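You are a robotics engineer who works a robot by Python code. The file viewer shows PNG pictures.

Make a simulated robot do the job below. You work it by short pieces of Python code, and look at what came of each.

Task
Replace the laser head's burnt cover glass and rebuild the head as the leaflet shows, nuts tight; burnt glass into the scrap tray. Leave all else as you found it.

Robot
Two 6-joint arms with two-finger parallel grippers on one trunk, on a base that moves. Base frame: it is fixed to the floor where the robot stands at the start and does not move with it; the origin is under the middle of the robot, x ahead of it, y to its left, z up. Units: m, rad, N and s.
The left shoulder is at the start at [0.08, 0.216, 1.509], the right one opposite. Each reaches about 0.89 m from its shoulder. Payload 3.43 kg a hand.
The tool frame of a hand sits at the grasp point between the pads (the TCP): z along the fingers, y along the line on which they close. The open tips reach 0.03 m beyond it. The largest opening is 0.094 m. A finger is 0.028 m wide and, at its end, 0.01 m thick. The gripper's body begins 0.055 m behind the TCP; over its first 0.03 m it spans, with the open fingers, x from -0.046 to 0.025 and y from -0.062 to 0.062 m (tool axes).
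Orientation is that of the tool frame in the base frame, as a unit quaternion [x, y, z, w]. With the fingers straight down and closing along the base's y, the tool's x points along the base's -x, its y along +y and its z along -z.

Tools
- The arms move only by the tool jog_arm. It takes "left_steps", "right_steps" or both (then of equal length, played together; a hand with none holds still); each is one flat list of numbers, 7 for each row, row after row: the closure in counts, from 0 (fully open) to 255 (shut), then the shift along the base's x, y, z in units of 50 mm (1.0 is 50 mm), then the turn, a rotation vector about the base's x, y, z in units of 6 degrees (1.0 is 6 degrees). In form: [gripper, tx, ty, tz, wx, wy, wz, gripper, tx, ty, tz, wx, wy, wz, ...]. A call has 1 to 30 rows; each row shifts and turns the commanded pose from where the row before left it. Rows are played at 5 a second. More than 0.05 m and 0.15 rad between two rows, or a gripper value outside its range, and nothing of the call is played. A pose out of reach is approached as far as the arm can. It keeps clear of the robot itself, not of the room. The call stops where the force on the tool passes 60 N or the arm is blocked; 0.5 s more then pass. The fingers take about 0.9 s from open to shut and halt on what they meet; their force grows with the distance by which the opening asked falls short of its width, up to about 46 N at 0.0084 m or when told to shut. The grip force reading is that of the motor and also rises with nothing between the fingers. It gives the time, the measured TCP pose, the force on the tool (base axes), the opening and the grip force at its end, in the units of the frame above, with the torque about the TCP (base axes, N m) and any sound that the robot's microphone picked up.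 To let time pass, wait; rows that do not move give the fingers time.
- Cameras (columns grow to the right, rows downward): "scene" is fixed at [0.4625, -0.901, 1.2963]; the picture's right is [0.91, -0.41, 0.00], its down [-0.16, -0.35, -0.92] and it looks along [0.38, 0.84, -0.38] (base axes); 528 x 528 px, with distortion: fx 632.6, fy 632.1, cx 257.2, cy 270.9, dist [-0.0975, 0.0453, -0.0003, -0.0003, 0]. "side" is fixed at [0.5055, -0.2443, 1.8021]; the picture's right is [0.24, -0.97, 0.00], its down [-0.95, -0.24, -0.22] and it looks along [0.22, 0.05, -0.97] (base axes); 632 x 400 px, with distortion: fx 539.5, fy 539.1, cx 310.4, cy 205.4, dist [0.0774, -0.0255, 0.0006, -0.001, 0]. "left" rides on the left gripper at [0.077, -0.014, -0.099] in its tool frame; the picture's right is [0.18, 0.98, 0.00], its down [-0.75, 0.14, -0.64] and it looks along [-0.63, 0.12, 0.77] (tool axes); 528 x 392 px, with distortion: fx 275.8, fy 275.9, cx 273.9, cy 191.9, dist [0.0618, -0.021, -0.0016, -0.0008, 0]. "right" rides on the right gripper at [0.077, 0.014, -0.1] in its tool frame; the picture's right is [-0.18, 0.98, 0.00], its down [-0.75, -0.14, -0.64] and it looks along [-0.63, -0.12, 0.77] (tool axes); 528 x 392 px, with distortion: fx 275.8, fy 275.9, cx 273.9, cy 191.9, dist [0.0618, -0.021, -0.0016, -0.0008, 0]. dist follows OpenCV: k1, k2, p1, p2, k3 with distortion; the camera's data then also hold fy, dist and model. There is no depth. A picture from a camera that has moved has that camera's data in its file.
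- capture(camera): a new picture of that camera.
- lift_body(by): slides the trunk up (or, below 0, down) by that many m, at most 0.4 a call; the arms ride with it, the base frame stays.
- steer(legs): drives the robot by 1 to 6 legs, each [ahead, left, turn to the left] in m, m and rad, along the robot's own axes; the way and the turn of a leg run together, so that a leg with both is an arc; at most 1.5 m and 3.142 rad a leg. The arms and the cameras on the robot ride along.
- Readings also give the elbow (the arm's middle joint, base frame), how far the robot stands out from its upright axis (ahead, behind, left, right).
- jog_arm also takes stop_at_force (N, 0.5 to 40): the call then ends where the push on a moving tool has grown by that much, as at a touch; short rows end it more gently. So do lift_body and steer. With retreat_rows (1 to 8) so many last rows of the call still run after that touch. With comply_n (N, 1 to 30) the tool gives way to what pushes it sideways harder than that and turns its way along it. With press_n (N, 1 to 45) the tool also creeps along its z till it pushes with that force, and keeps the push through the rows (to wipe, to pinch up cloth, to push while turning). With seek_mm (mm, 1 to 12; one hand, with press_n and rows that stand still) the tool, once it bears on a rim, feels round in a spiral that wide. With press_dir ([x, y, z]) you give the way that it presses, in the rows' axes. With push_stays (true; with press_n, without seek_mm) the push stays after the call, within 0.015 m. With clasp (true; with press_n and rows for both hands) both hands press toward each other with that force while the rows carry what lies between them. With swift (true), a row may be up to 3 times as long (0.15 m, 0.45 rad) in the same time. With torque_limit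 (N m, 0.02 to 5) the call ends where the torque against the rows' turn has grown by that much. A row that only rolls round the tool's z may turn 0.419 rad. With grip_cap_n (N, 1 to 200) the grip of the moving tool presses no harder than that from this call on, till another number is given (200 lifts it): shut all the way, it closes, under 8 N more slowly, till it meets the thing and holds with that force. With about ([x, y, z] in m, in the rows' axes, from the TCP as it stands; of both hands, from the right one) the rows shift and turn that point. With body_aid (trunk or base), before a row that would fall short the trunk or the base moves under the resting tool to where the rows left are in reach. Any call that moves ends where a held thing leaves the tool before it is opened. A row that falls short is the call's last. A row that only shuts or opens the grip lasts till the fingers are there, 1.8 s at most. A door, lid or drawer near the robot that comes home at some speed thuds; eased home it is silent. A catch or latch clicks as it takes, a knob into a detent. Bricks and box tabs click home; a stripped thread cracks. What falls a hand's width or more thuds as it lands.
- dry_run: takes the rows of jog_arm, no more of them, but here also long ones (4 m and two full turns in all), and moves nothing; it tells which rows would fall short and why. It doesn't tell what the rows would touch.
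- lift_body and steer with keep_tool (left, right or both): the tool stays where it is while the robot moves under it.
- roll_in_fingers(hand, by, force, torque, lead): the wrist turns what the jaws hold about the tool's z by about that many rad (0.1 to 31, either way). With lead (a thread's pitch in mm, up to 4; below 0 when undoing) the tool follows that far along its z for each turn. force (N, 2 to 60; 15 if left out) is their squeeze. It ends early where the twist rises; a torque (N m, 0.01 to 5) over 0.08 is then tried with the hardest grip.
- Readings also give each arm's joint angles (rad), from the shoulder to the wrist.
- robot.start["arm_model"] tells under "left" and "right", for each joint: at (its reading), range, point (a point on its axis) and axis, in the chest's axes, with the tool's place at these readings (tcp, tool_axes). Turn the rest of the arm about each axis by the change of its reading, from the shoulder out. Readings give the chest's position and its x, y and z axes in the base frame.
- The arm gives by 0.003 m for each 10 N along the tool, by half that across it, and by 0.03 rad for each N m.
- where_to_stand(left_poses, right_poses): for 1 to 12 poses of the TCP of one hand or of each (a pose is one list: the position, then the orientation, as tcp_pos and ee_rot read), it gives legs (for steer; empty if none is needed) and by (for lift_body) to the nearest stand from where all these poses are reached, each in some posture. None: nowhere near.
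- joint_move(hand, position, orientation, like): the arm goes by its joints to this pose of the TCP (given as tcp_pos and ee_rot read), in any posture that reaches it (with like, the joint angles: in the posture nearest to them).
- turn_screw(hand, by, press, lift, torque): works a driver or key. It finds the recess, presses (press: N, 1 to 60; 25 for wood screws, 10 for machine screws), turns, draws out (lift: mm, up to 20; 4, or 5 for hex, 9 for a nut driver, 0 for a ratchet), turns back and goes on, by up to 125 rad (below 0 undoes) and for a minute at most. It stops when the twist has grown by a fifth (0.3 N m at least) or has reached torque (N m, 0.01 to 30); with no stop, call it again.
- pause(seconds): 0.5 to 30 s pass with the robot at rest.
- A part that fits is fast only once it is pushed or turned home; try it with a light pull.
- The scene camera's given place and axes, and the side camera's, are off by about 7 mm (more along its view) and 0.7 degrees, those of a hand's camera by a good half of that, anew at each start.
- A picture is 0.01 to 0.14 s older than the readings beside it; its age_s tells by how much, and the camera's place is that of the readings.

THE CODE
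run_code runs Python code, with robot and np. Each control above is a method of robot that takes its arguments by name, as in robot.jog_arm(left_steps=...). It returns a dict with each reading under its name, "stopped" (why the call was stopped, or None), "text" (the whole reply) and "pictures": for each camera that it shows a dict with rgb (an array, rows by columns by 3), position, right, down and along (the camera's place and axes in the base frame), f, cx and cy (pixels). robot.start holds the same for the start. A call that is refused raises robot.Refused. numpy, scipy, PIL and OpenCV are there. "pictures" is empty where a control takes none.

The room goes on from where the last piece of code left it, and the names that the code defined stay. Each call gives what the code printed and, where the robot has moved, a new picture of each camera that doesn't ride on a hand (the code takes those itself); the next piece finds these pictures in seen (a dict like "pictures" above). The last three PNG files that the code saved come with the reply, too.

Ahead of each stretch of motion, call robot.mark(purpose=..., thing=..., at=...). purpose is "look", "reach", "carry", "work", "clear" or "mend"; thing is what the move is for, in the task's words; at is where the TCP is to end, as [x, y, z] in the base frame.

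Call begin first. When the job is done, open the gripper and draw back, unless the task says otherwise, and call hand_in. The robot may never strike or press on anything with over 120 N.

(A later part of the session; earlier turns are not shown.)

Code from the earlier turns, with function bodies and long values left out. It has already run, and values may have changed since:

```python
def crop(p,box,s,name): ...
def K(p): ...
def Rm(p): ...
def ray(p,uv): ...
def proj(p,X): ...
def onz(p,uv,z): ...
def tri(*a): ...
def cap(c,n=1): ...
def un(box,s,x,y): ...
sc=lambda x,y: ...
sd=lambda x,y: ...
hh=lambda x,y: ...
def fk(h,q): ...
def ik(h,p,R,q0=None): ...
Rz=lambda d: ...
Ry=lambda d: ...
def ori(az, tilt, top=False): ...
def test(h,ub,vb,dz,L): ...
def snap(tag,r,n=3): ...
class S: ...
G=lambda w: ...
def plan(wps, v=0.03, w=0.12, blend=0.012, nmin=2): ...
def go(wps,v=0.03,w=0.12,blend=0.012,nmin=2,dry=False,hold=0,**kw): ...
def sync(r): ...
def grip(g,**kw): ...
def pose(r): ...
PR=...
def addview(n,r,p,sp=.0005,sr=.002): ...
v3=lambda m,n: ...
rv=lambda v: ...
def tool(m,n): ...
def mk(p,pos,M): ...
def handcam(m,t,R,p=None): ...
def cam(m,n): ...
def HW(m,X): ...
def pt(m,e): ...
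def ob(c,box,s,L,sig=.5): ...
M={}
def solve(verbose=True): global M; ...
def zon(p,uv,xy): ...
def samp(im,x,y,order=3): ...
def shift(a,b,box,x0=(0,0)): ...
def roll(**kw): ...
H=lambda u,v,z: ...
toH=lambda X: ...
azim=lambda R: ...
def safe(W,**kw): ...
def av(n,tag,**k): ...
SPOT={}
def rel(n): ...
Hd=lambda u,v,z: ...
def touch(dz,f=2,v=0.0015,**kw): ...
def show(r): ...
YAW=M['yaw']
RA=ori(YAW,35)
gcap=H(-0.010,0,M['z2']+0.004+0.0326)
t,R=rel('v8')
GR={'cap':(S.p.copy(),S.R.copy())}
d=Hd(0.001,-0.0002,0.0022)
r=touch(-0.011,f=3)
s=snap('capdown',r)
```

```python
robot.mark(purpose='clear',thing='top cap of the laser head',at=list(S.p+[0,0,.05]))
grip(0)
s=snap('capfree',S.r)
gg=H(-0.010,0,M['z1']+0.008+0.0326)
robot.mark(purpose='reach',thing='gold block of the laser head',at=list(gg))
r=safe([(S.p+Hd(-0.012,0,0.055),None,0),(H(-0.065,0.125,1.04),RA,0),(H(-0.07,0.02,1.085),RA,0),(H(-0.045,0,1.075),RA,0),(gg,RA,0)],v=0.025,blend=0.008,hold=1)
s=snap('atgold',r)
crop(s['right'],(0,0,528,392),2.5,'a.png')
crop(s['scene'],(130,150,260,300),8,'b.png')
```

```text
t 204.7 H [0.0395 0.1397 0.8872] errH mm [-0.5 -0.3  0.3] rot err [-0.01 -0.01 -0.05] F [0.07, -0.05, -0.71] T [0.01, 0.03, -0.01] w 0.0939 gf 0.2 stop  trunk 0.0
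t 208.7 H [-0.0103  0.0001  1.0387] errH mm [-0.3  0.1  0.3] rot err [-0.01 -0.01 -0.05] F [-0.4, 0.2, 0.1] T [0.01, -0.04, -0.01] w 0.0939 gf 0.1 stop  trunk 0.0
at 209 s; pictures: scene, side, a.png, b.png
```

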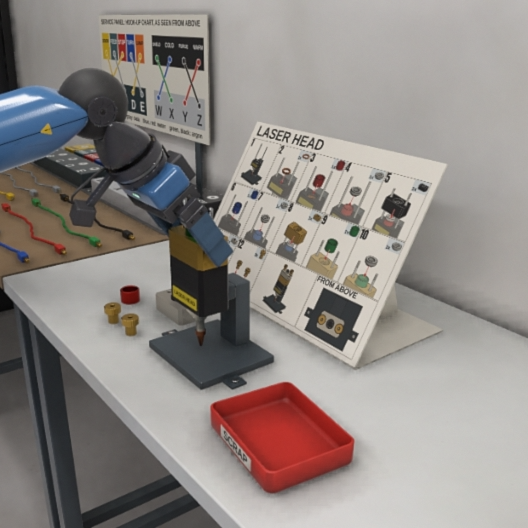

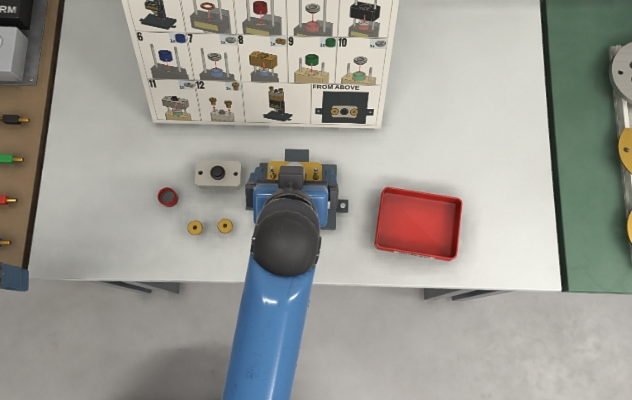

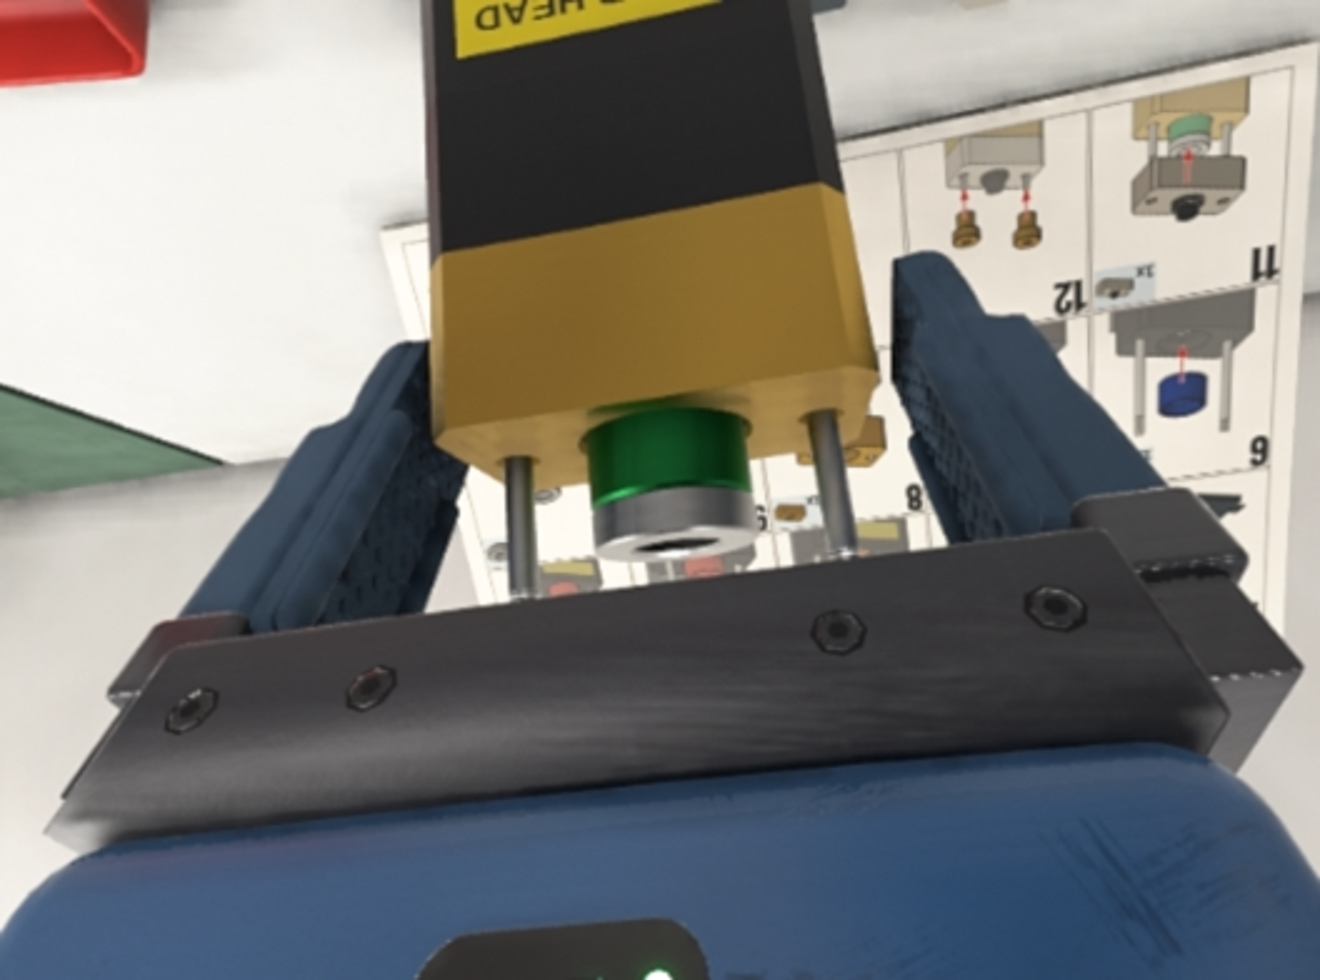

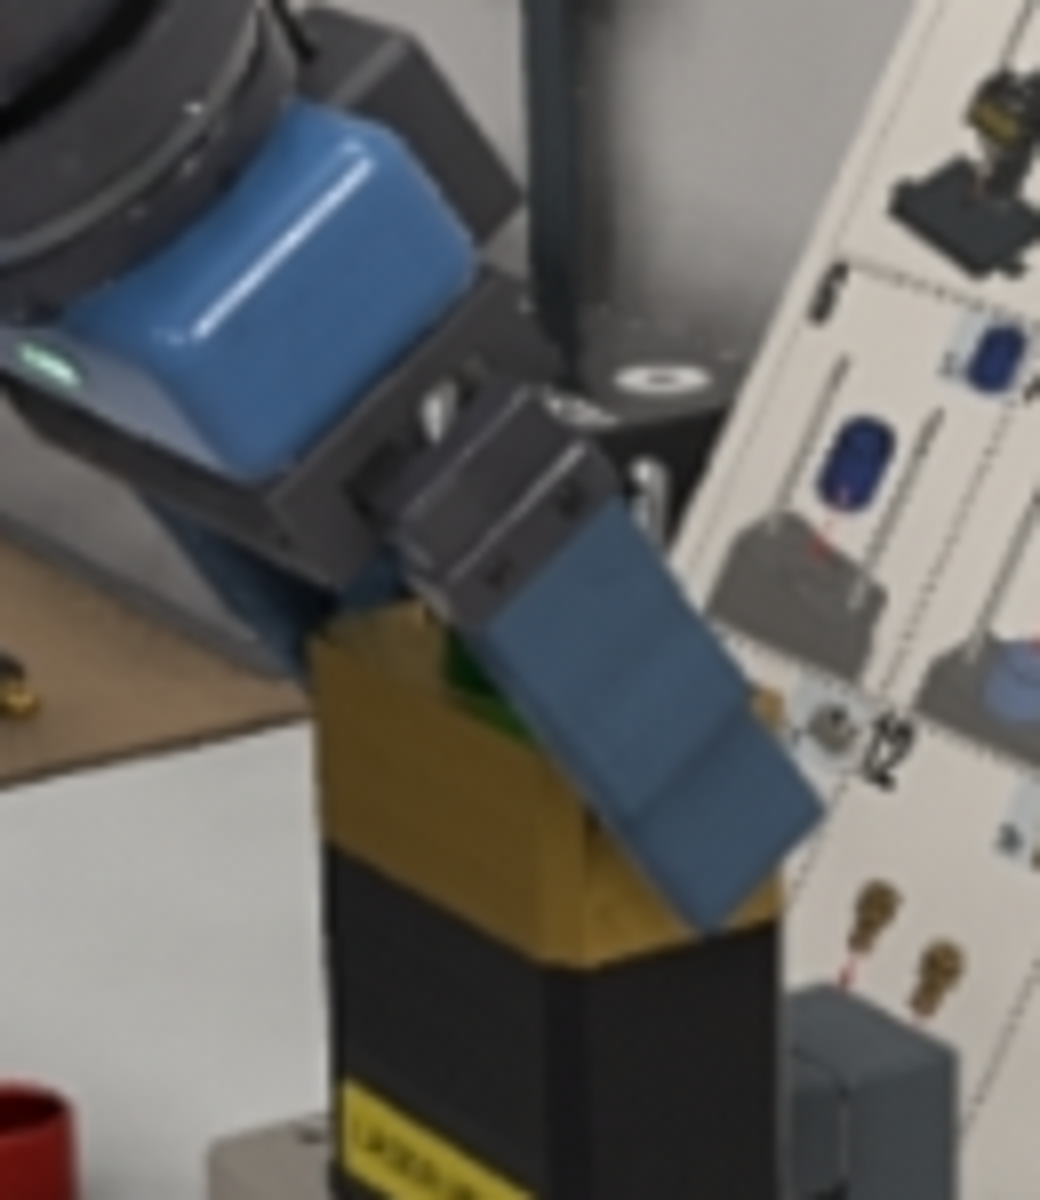

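```python
r=grip(255,grip_cap_n=25)
s=snap('goldgrip',r);GR['gold']=(S.p.copy(),S.R.copy())
robot.mark(purpose='carry',thing='gold block with its lens and spacer',at=list(H(-0.095,0.05,0.89)))
r=go([(S.p+[0,0,0.088],None,255)],v=0.005,stop_at_force=12)
s=snap('goldup',r)
crop(s['right'],(0,0,528,392),2.5,'a.png')
crop(s['scene'],(130,130,260,280),8,'b.png')
```

```text
t 210.1 H [-0.0122 -0.0005  1.039 ] errH mm [-2.2 -0.5  0.6] rot err [-0.18  0.19  0.03] F [-1.48, -1.09, 0.4] T [0.01, 0.0, -0.03] w 0.0798 gf 22.9 stop  trunk 0.0
t 214.5 H [-0.0109 -0.0005  1.1266] errH mm [-0.9 -0.5  0.2] rot err [-0.07  0.2   0.07] F [-0.1, 0.6, -3.1] T [-0.02, 0.07, 0.0] w 0.0798 gf 23.0 stop  trunk 0.0
at 214 s; pictures: scene, side, a.png, b.png
```

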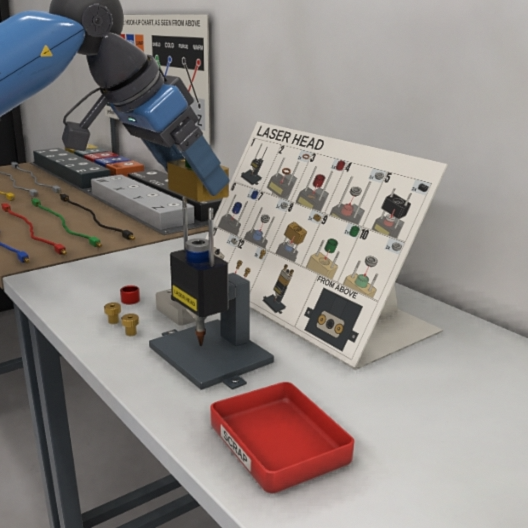

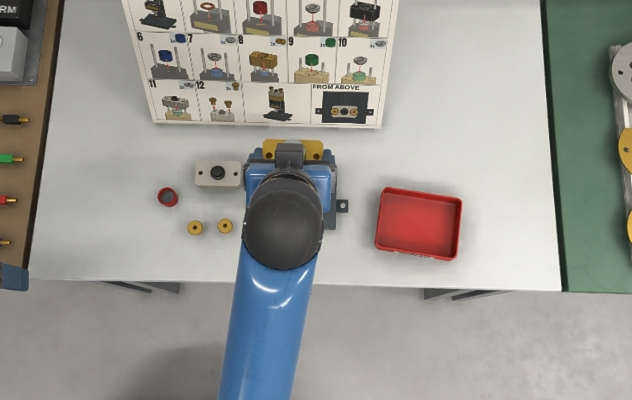

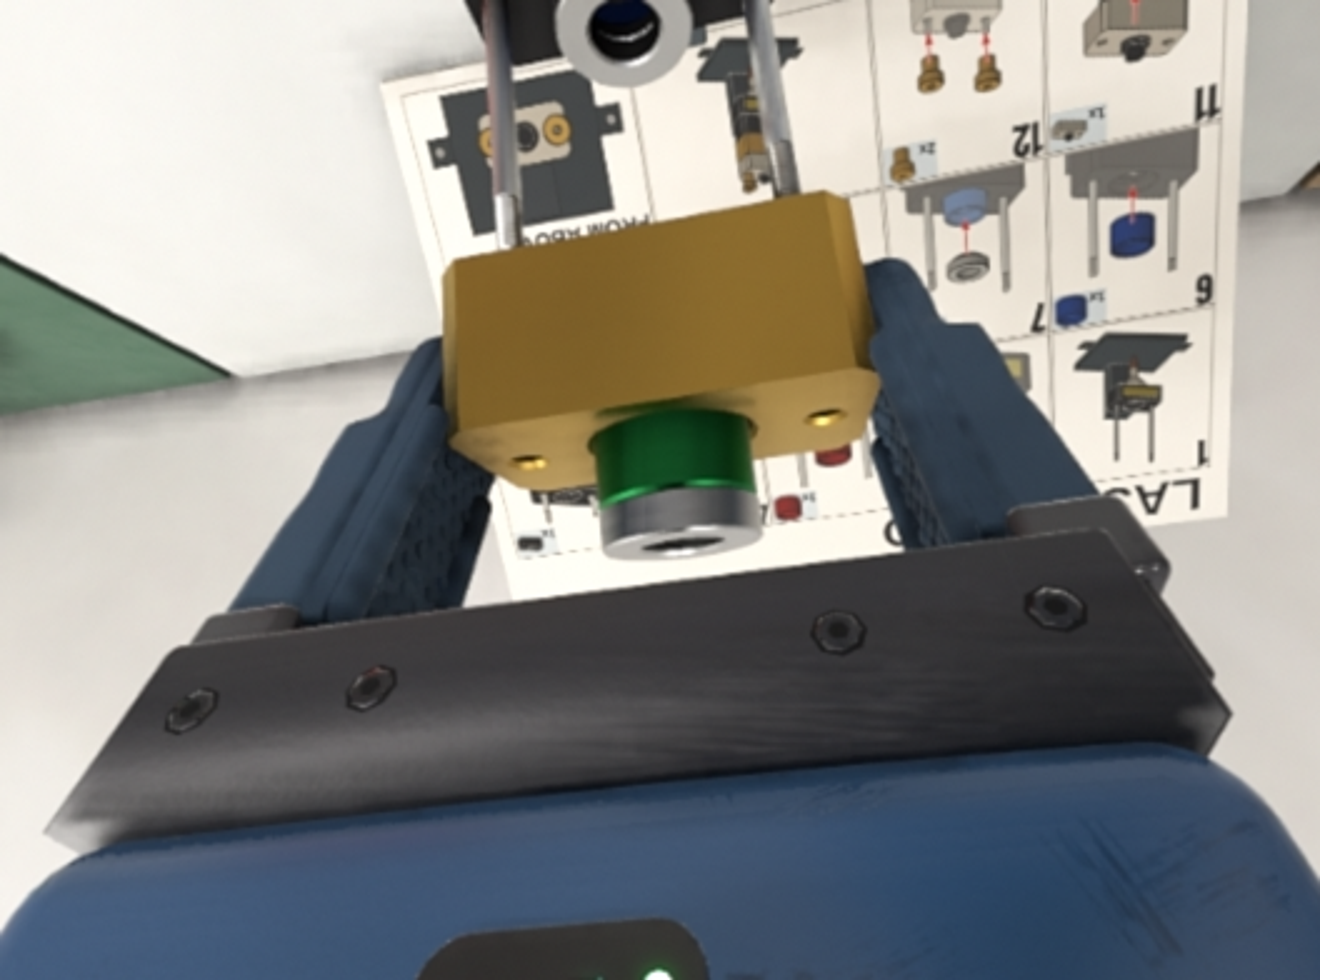

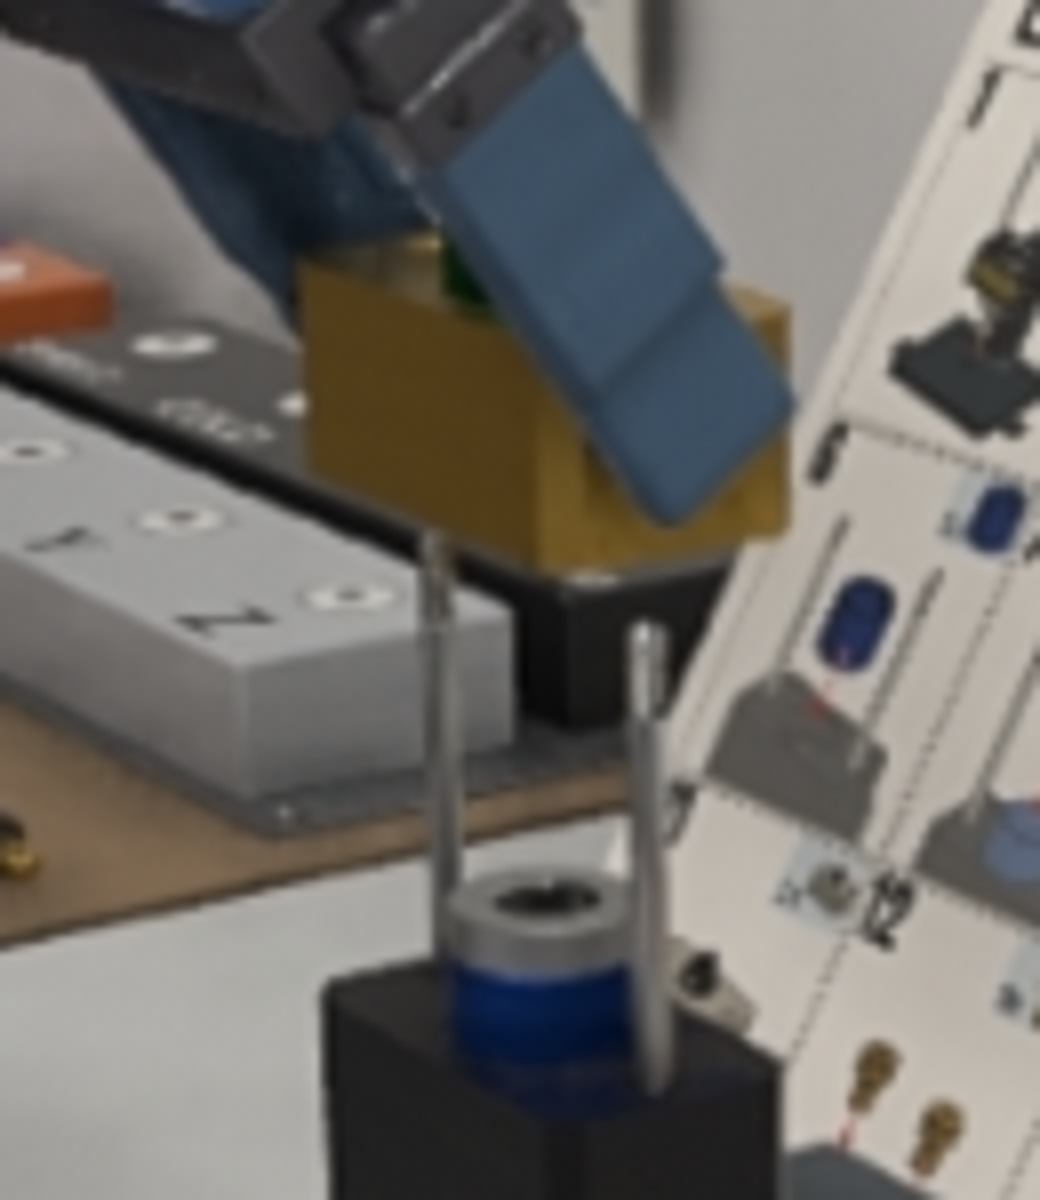

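```python
r=safe([(H(-0.06,0.01,1.128),None,255),(H(-0.095,0.04,1.08),None,255),(H(-0.098,0.05,0.98),None,255),(H(-0.098,0.05,0.896),None,255)],v=0.02)
r=touch(-0.012,f=4)
s=snap('golddown',r);SPOT['gold']=(S.p.copy(),S.R.copy())
crop(s['right'],(0,0,528,392),2.5,'a.png')
crop(s['side'],(140,110,360,290),6,'b.png')
im=np.clip(s['scene']['rgb'].astype(float)*3,0,255).astype(np.uint8)
crop(im,(160,220,260,330),10,'c.png')
```

```text
t 218.5 H [-0.0993  0.0496  0.8969] errH mm [-1.3 -0.4  0.9] rot err [-0.19  0.33  0.03] F [-0.5, 0.7, -2.7] T [-0.01, 0.05, -0.02] w 0.0798 gf 22.9 stop  trunk 0.0
t 220.8 H [-0.0976  0.0504  0.8903] errH mm [0.4 0.4 6.3] rot err [-0.18  0.19  0.03] F [0.6, -0.2, -2.2] T [-0.04, 0.01, 0.05] w 0.0798 gf 22.9 stop stopped in row 9 (right hand): the force on the tool changed by as much as was asked; the commanded pose now l trunk 0.0
at 221 s; pictures: scene, side, a.png, b.png, c.png
```

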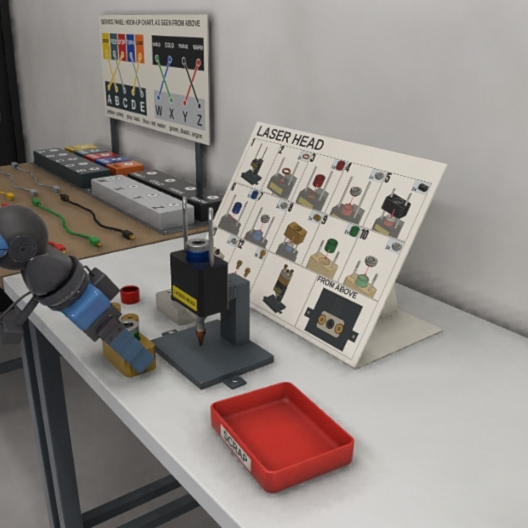

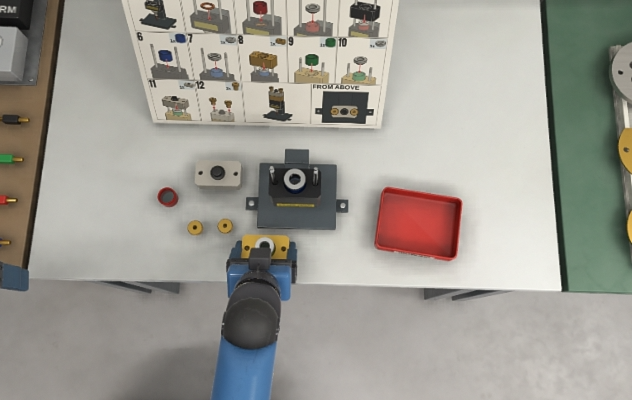

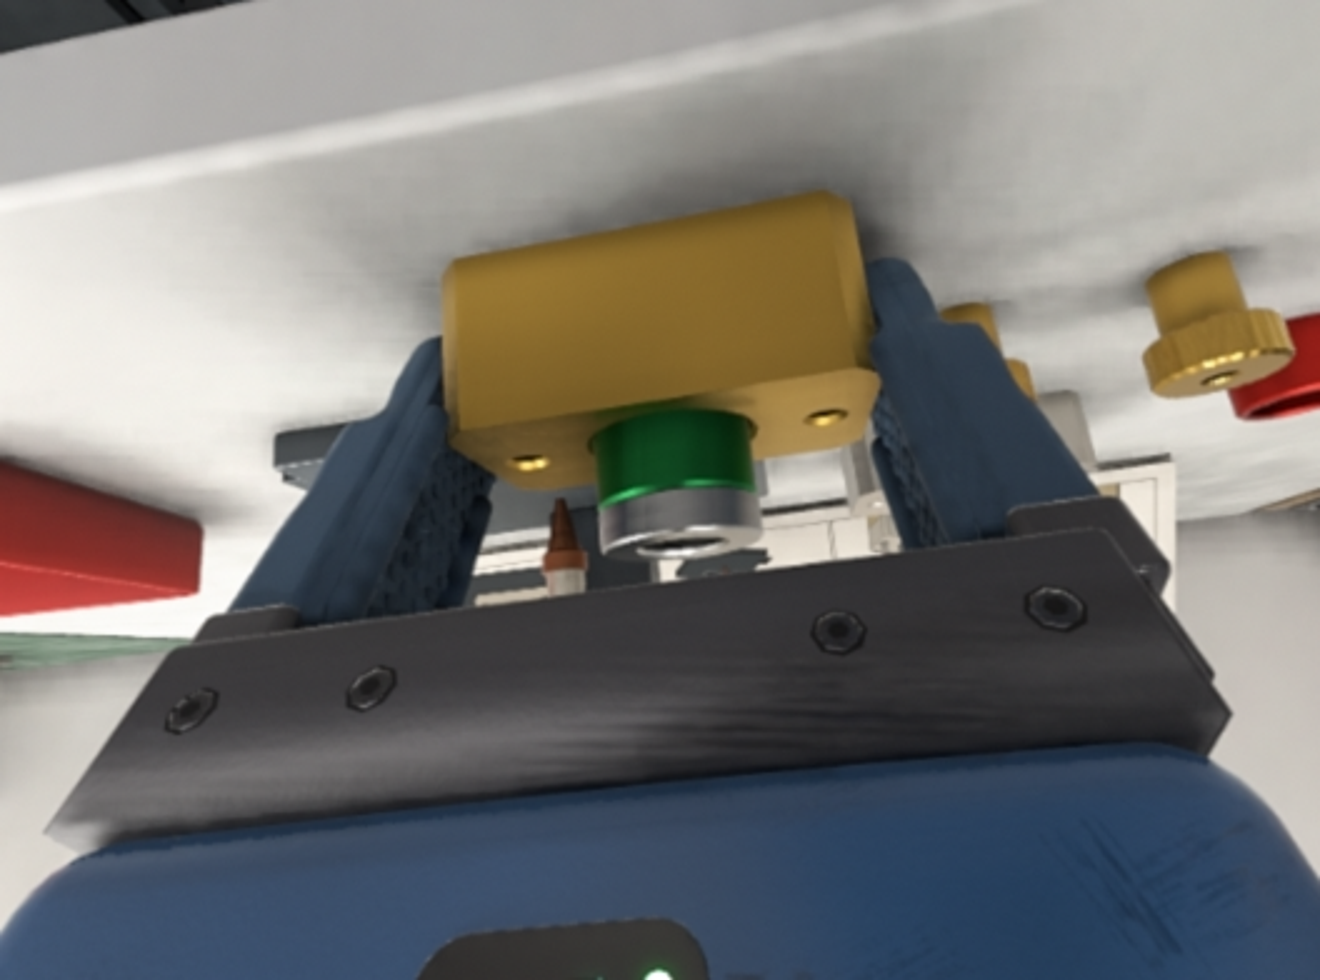

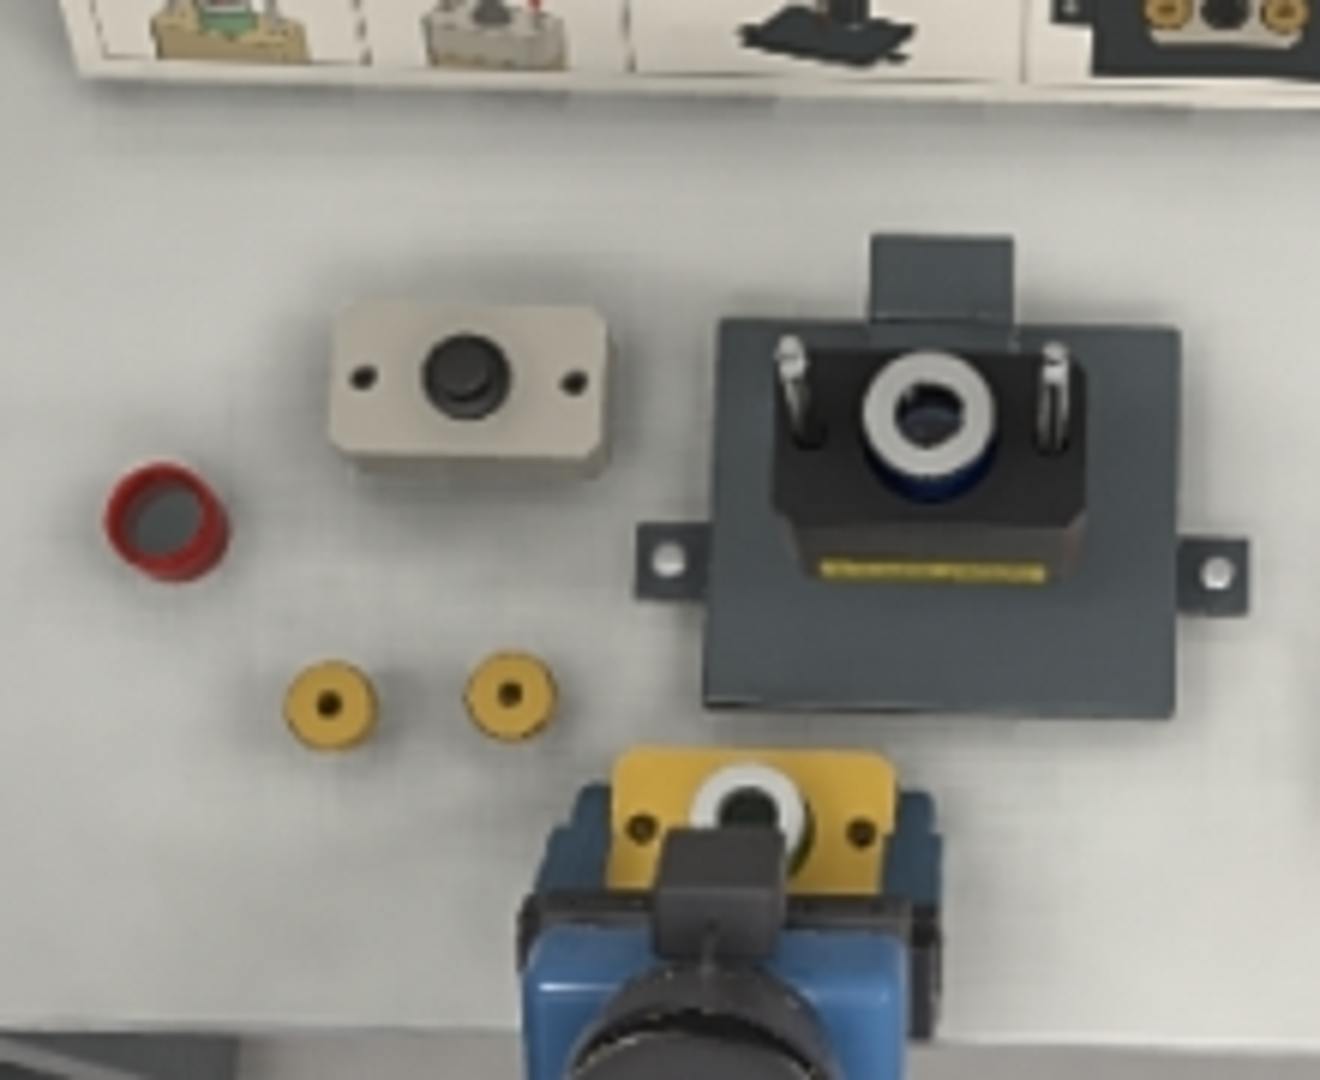

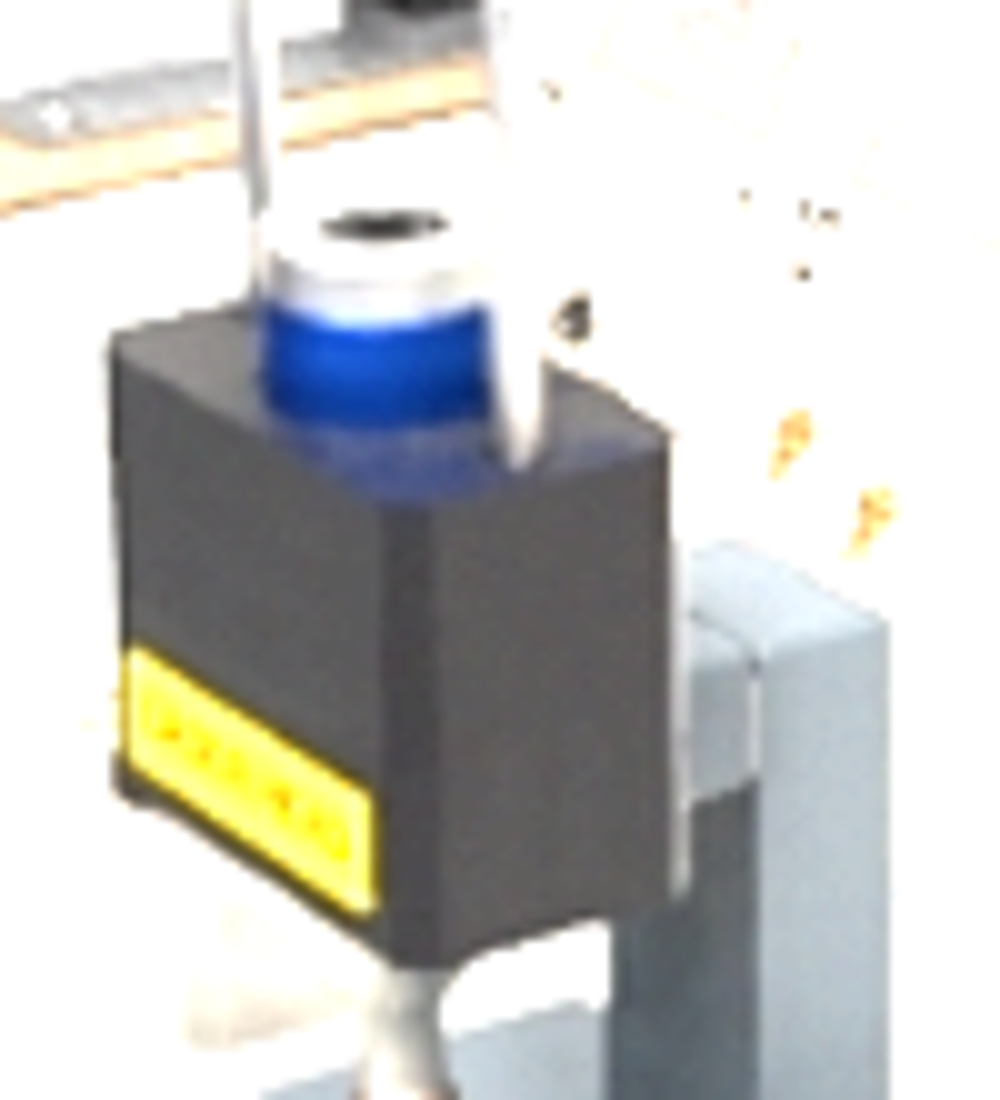

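```python
robot.mark(purpose='clear',thing='gold block of the laser head',at=list(S.p+[0,0,.05]))
grip(0)
s=snap('goldfree',S.r)
ZB=M['z1']-0.0348
gb=H(-0.011,0,ZB+0.009+0.0326)
robot.mark(purpose='reach',thing='black block of the laser head',at=list(gb))
r=safe([(S.p+Hd(0,0,0.07),None,0),(H(-0.08,0.005,1.02),RA,0),(H(-0.05,0,1.025),RA,0),(gb,RA,0)],v=0.022,blend=0.008,hold=1)
s=snap('atblack',r)
crop(s['right'],(0,0,528,392),2.5,'a.png')
crop(s['scene'],(130,170,260,320),8,'b.png')
```

```text
t 221.6 H [-0.0978  0.0501  0.8895] errH mm [ 0.2  0.1 -0.8] rot err [-0.07  0.2   0.07] F [-0.12, 0.17, -1.1] T [0.02, 0.01, 0.03] w 0.0939 gf 0.1 stop  trunk 0.0
t 224.6 H [-0.0127  0.0009  1.003 ] errH mm [-1.7  0.9 -1.6] rot err [-0.07  0.24  0.06] F [0.5, -0.3, 0.3] T [0.01, 0.03, 0.01] w 0.0939 gf 0.0 stop  trunk 0.0
at 225 s; pictures: scene, side, a.png, b.png
```

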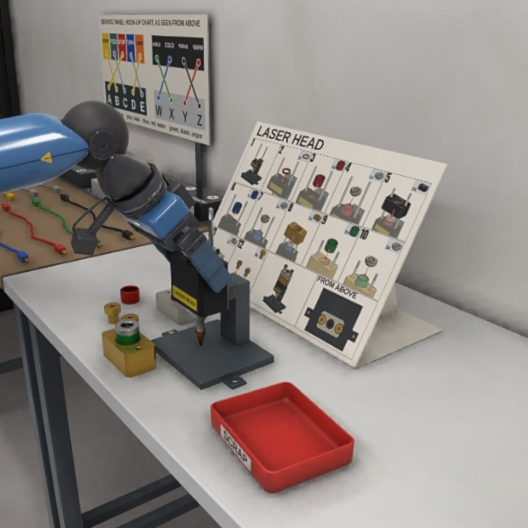

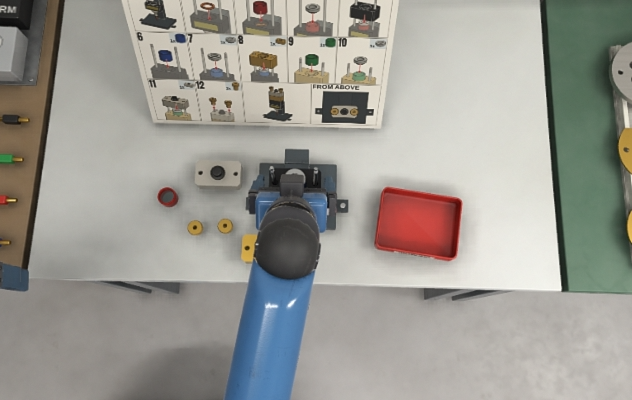

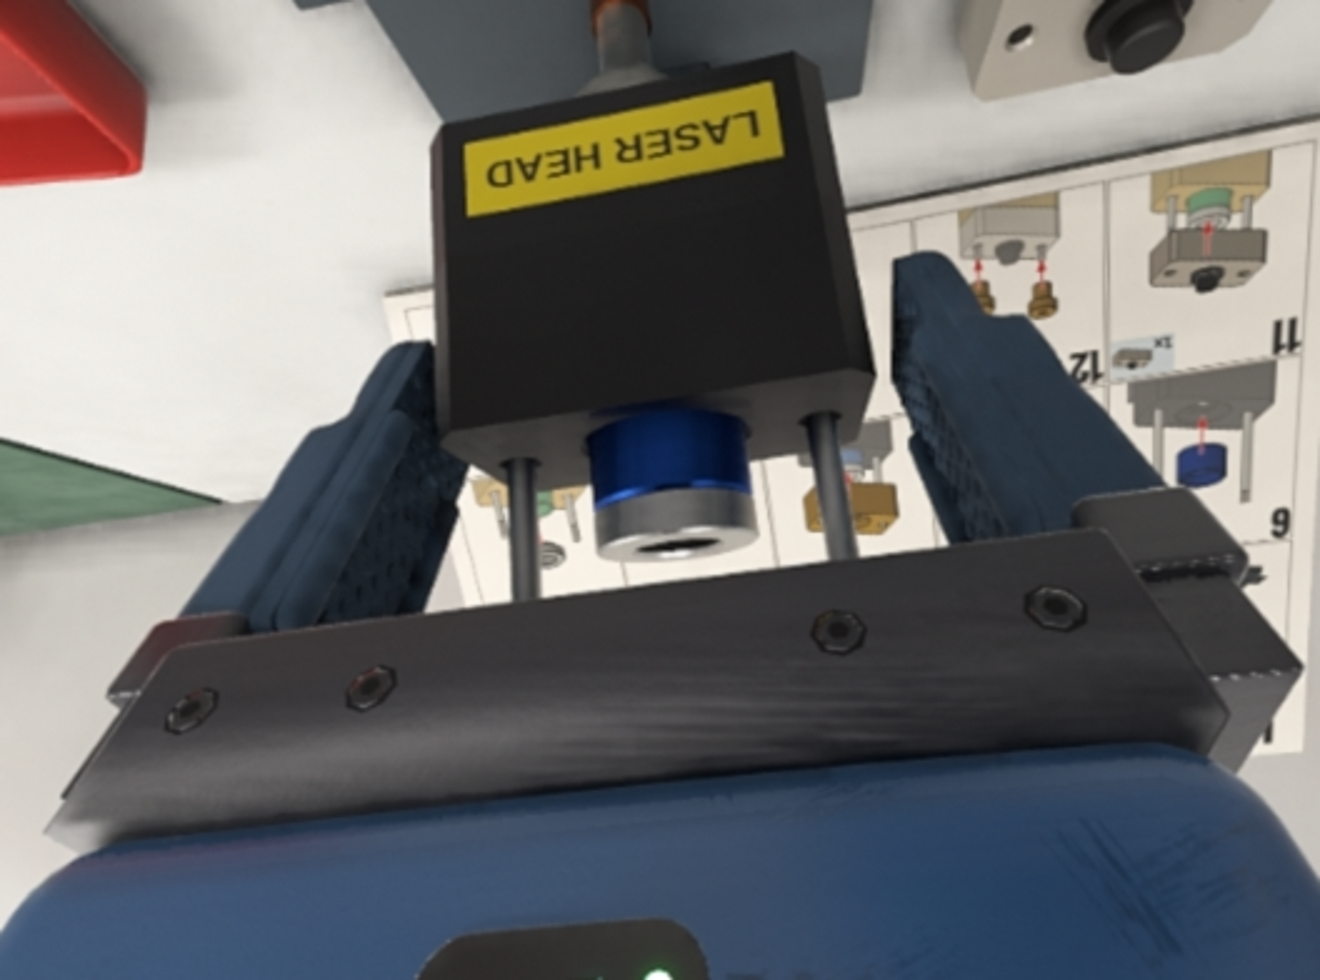

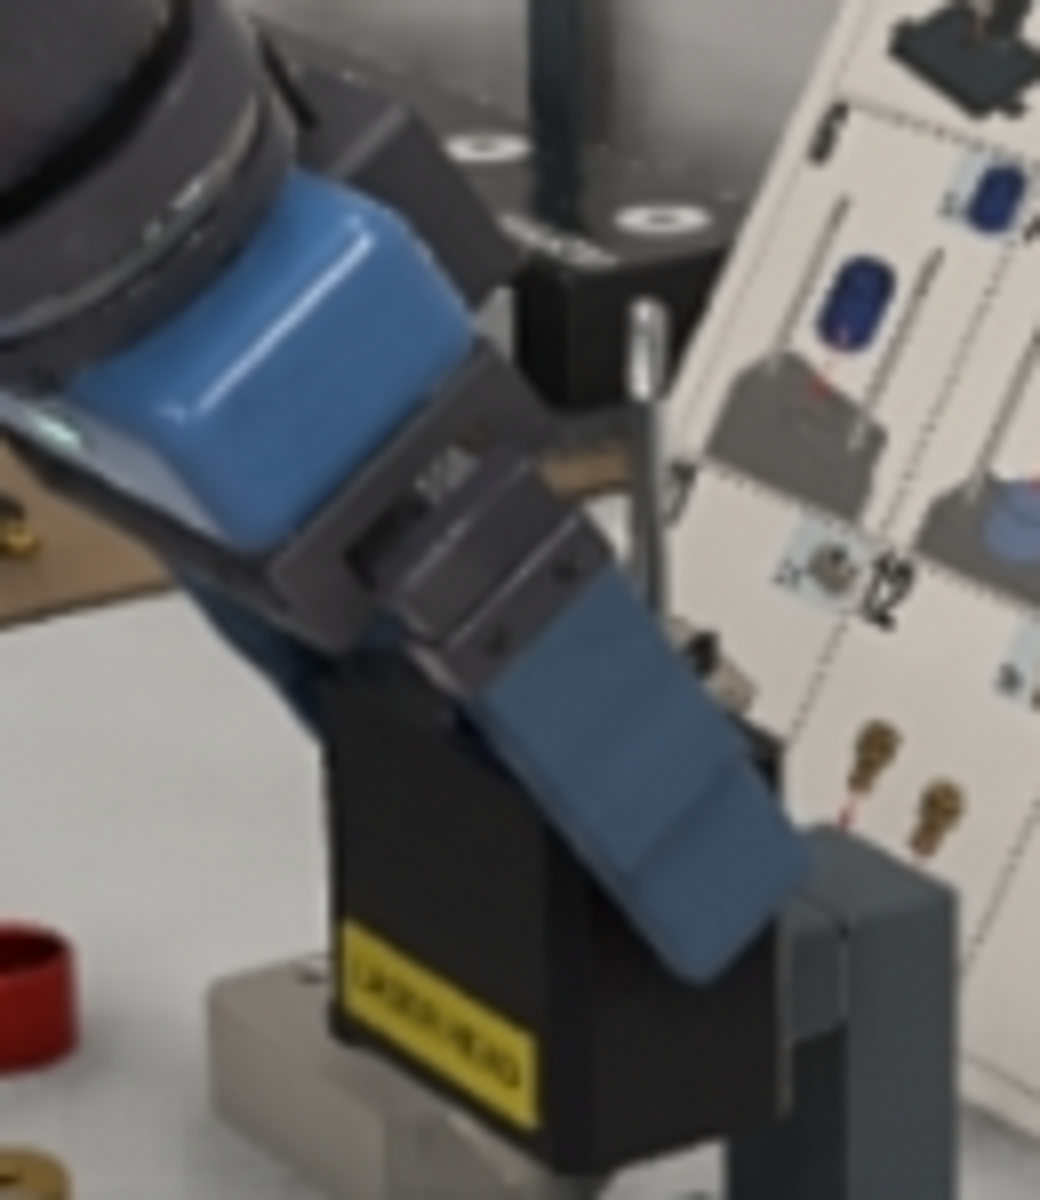

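```python
r=grip(255,grip_cap_n=25)
s=snap('blackgrip',r);GR['black']=(S.p.copy(),S.R.copy())
robot.mark(purpose='carry',thing='black block with its lens and spacer',at=list(H(-0.098,-0.06,0.89)))
r=go([(S.p+[0,0,0.122],None,255)],v=0.005,stop_at_force=12)
s=snap('blackup',r)
crop(s['right'],(0,0,528,392),2.5,'a.png')
crop(s['scene'],(130,140,270,320),7,'b.png')
```

```text
t 225.8 H [-0.0129 -0.0004  1.0036] errH mm [-1.9 -0.4 -1. ] rot err [-0.07  0.2   0.07] F [-0.59, -0.73, -0.03] T [0.07, 0.06, 0.01] w 0.0796 gf 23.5 stop  trunk 0.0
t 231.7 H [-0.0117 -0.0001  1.1266] errH mm [-0.7 -0.1 -0. ] rot err [-0.19  0.33  0.03] F [0.1, -0.4, -3.0] T [0.0, 0.02, 0.0] w 0.0796 gf 23.5 stop  trunk 0.0
at 232 s; pictures: scene, side, a.png, b.png
```

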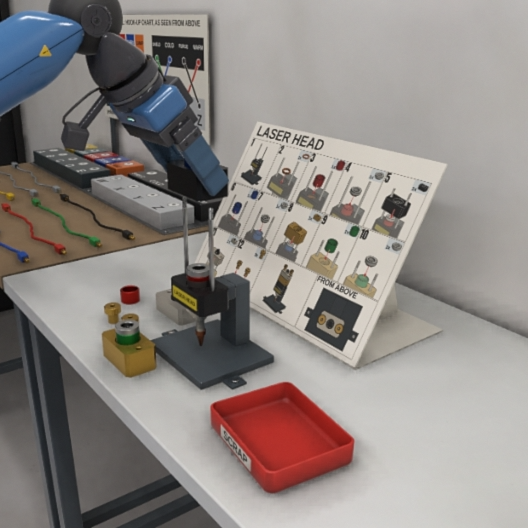

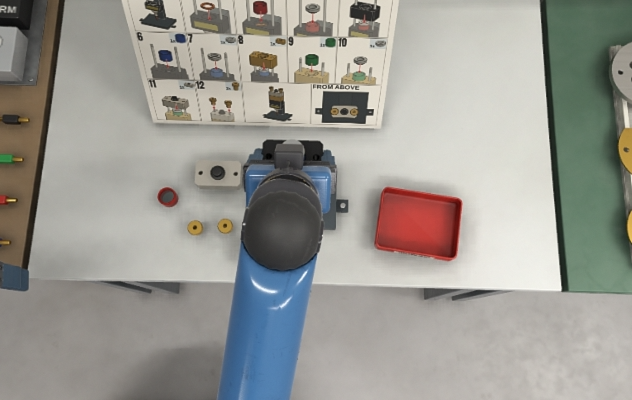

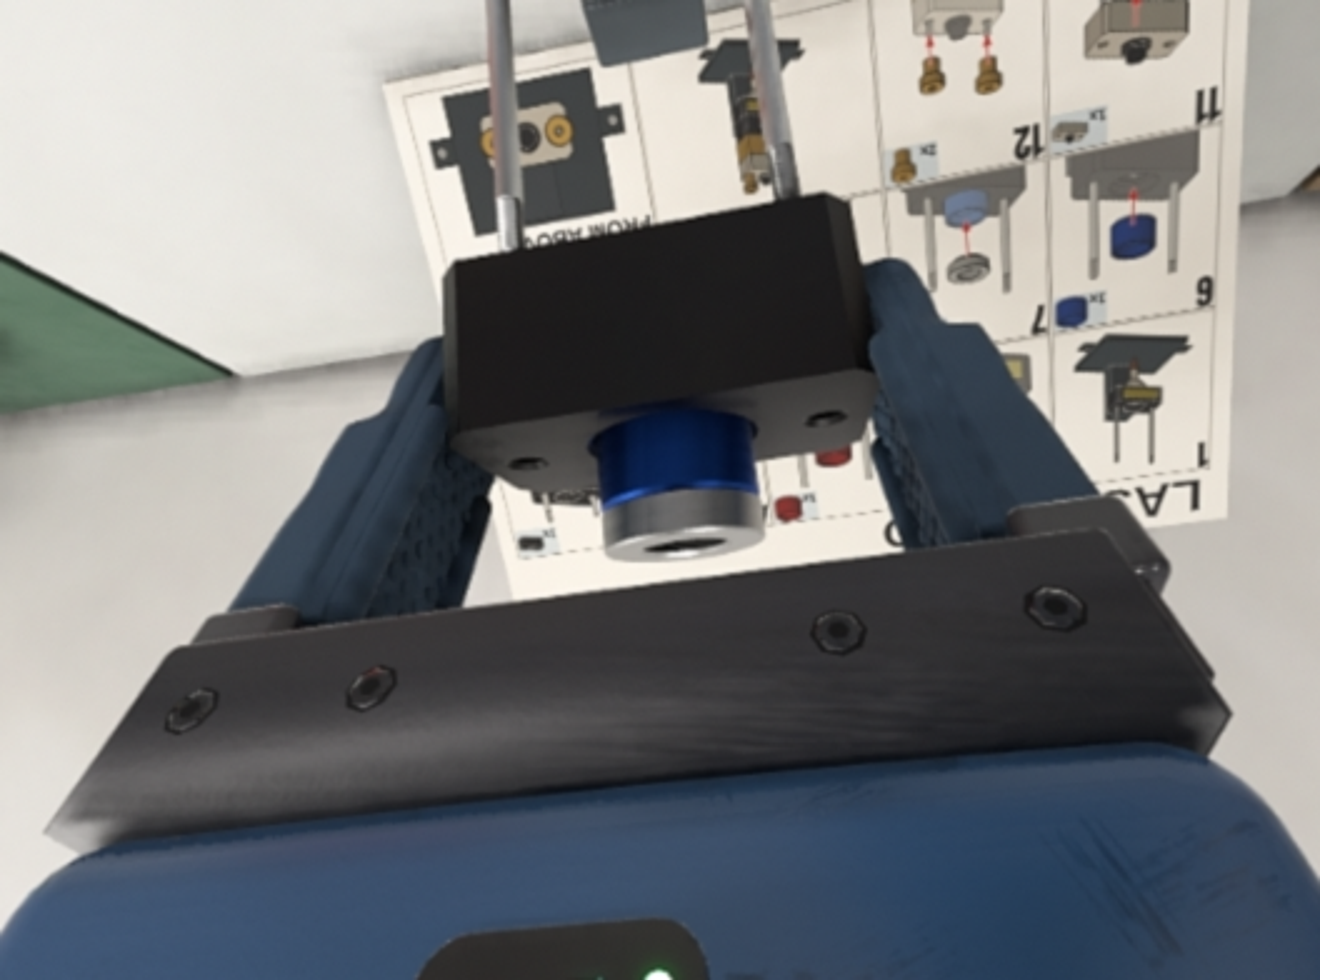

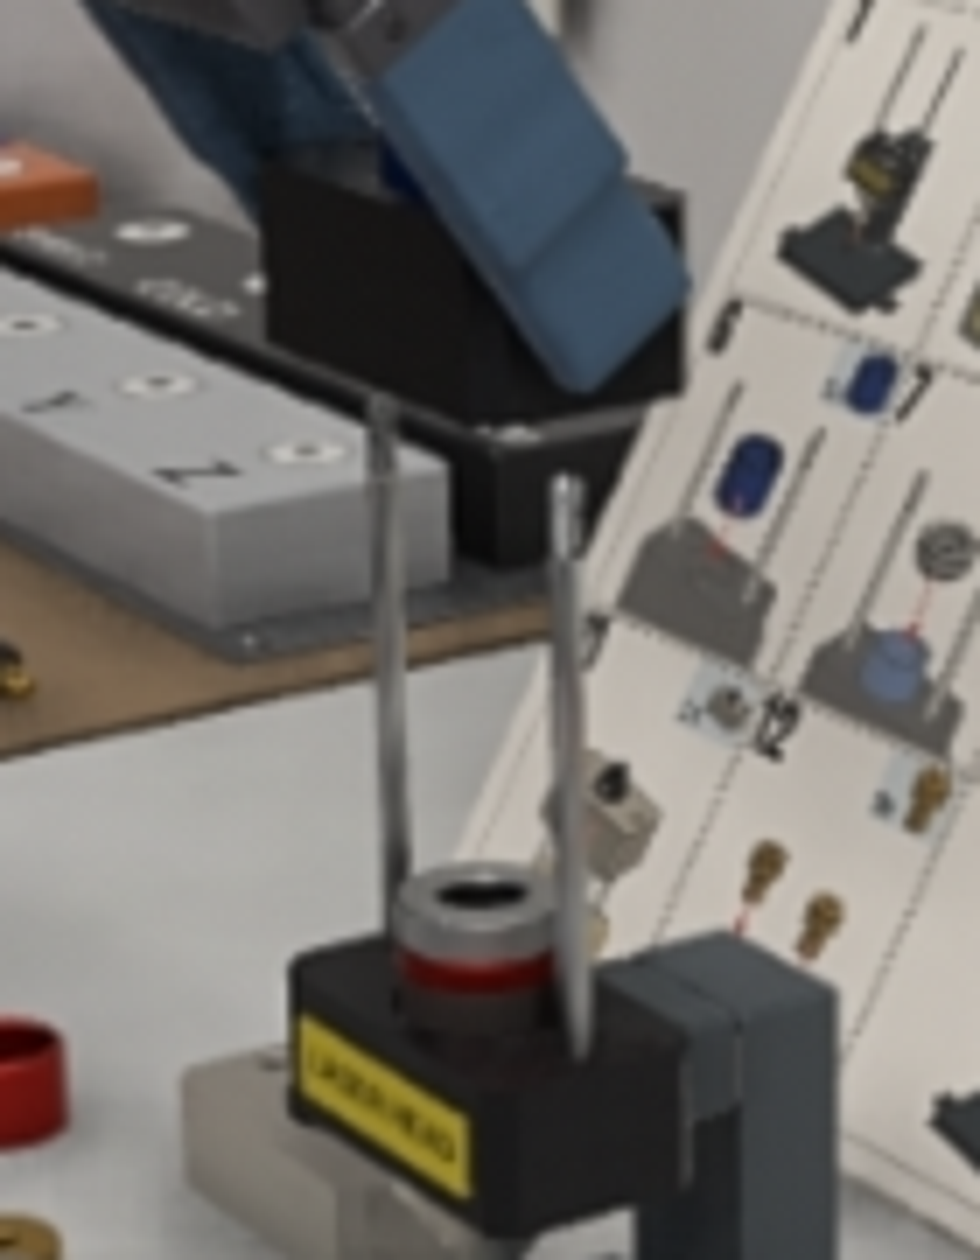

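```python
r=safe([(H(-0.06,-0.015,1.128),None,255),(H(-0.095,-0.05,1.08),None,255),(H(-0.098,-0.062,0.98),None,255),(H(-0.098,-0.062,0.896),None,255)],v=0.02)
r=touch(-0.012,f=4)
s=snap('blackdown',r);SPOT['black']=(S.p.copy(),S.R.copy())
crop(s['right'],(0,0,528,392),2.5,'a.png')
crop(s['side'],(250,140,340,220),12,'b.png')
crop(s['scene'],(160,240,250,330),12,'c.png')
```

```text
t 235.7 H [-0.0984 -0.0599  0.8959] errH mm [-0.4  2.1 -0.1] rot err [-0.19  0.33  0.03] F [-0.1, 0.3, -3.8] T [-0.01, 0.05, -0.02] w 0.0796 gf 22.9 stop  trunk 0.0
t 238.2 H [-0.0984 -0.062   0.8889] errH mm [-0.4  0.   4.9] rot err [-0.05  0.35 -0.05] F [1.5, -0.3, -2.4] T [0.03, 0.05, 0.02] w 0.0796 gf 22.6 stop stopped in row 10 (right hand): the force on the tool changed by as much as was asked; the commanded pose now  trunk 0.0
at 238 s; pictures: scene, side, a.png, b.png, c.png
```

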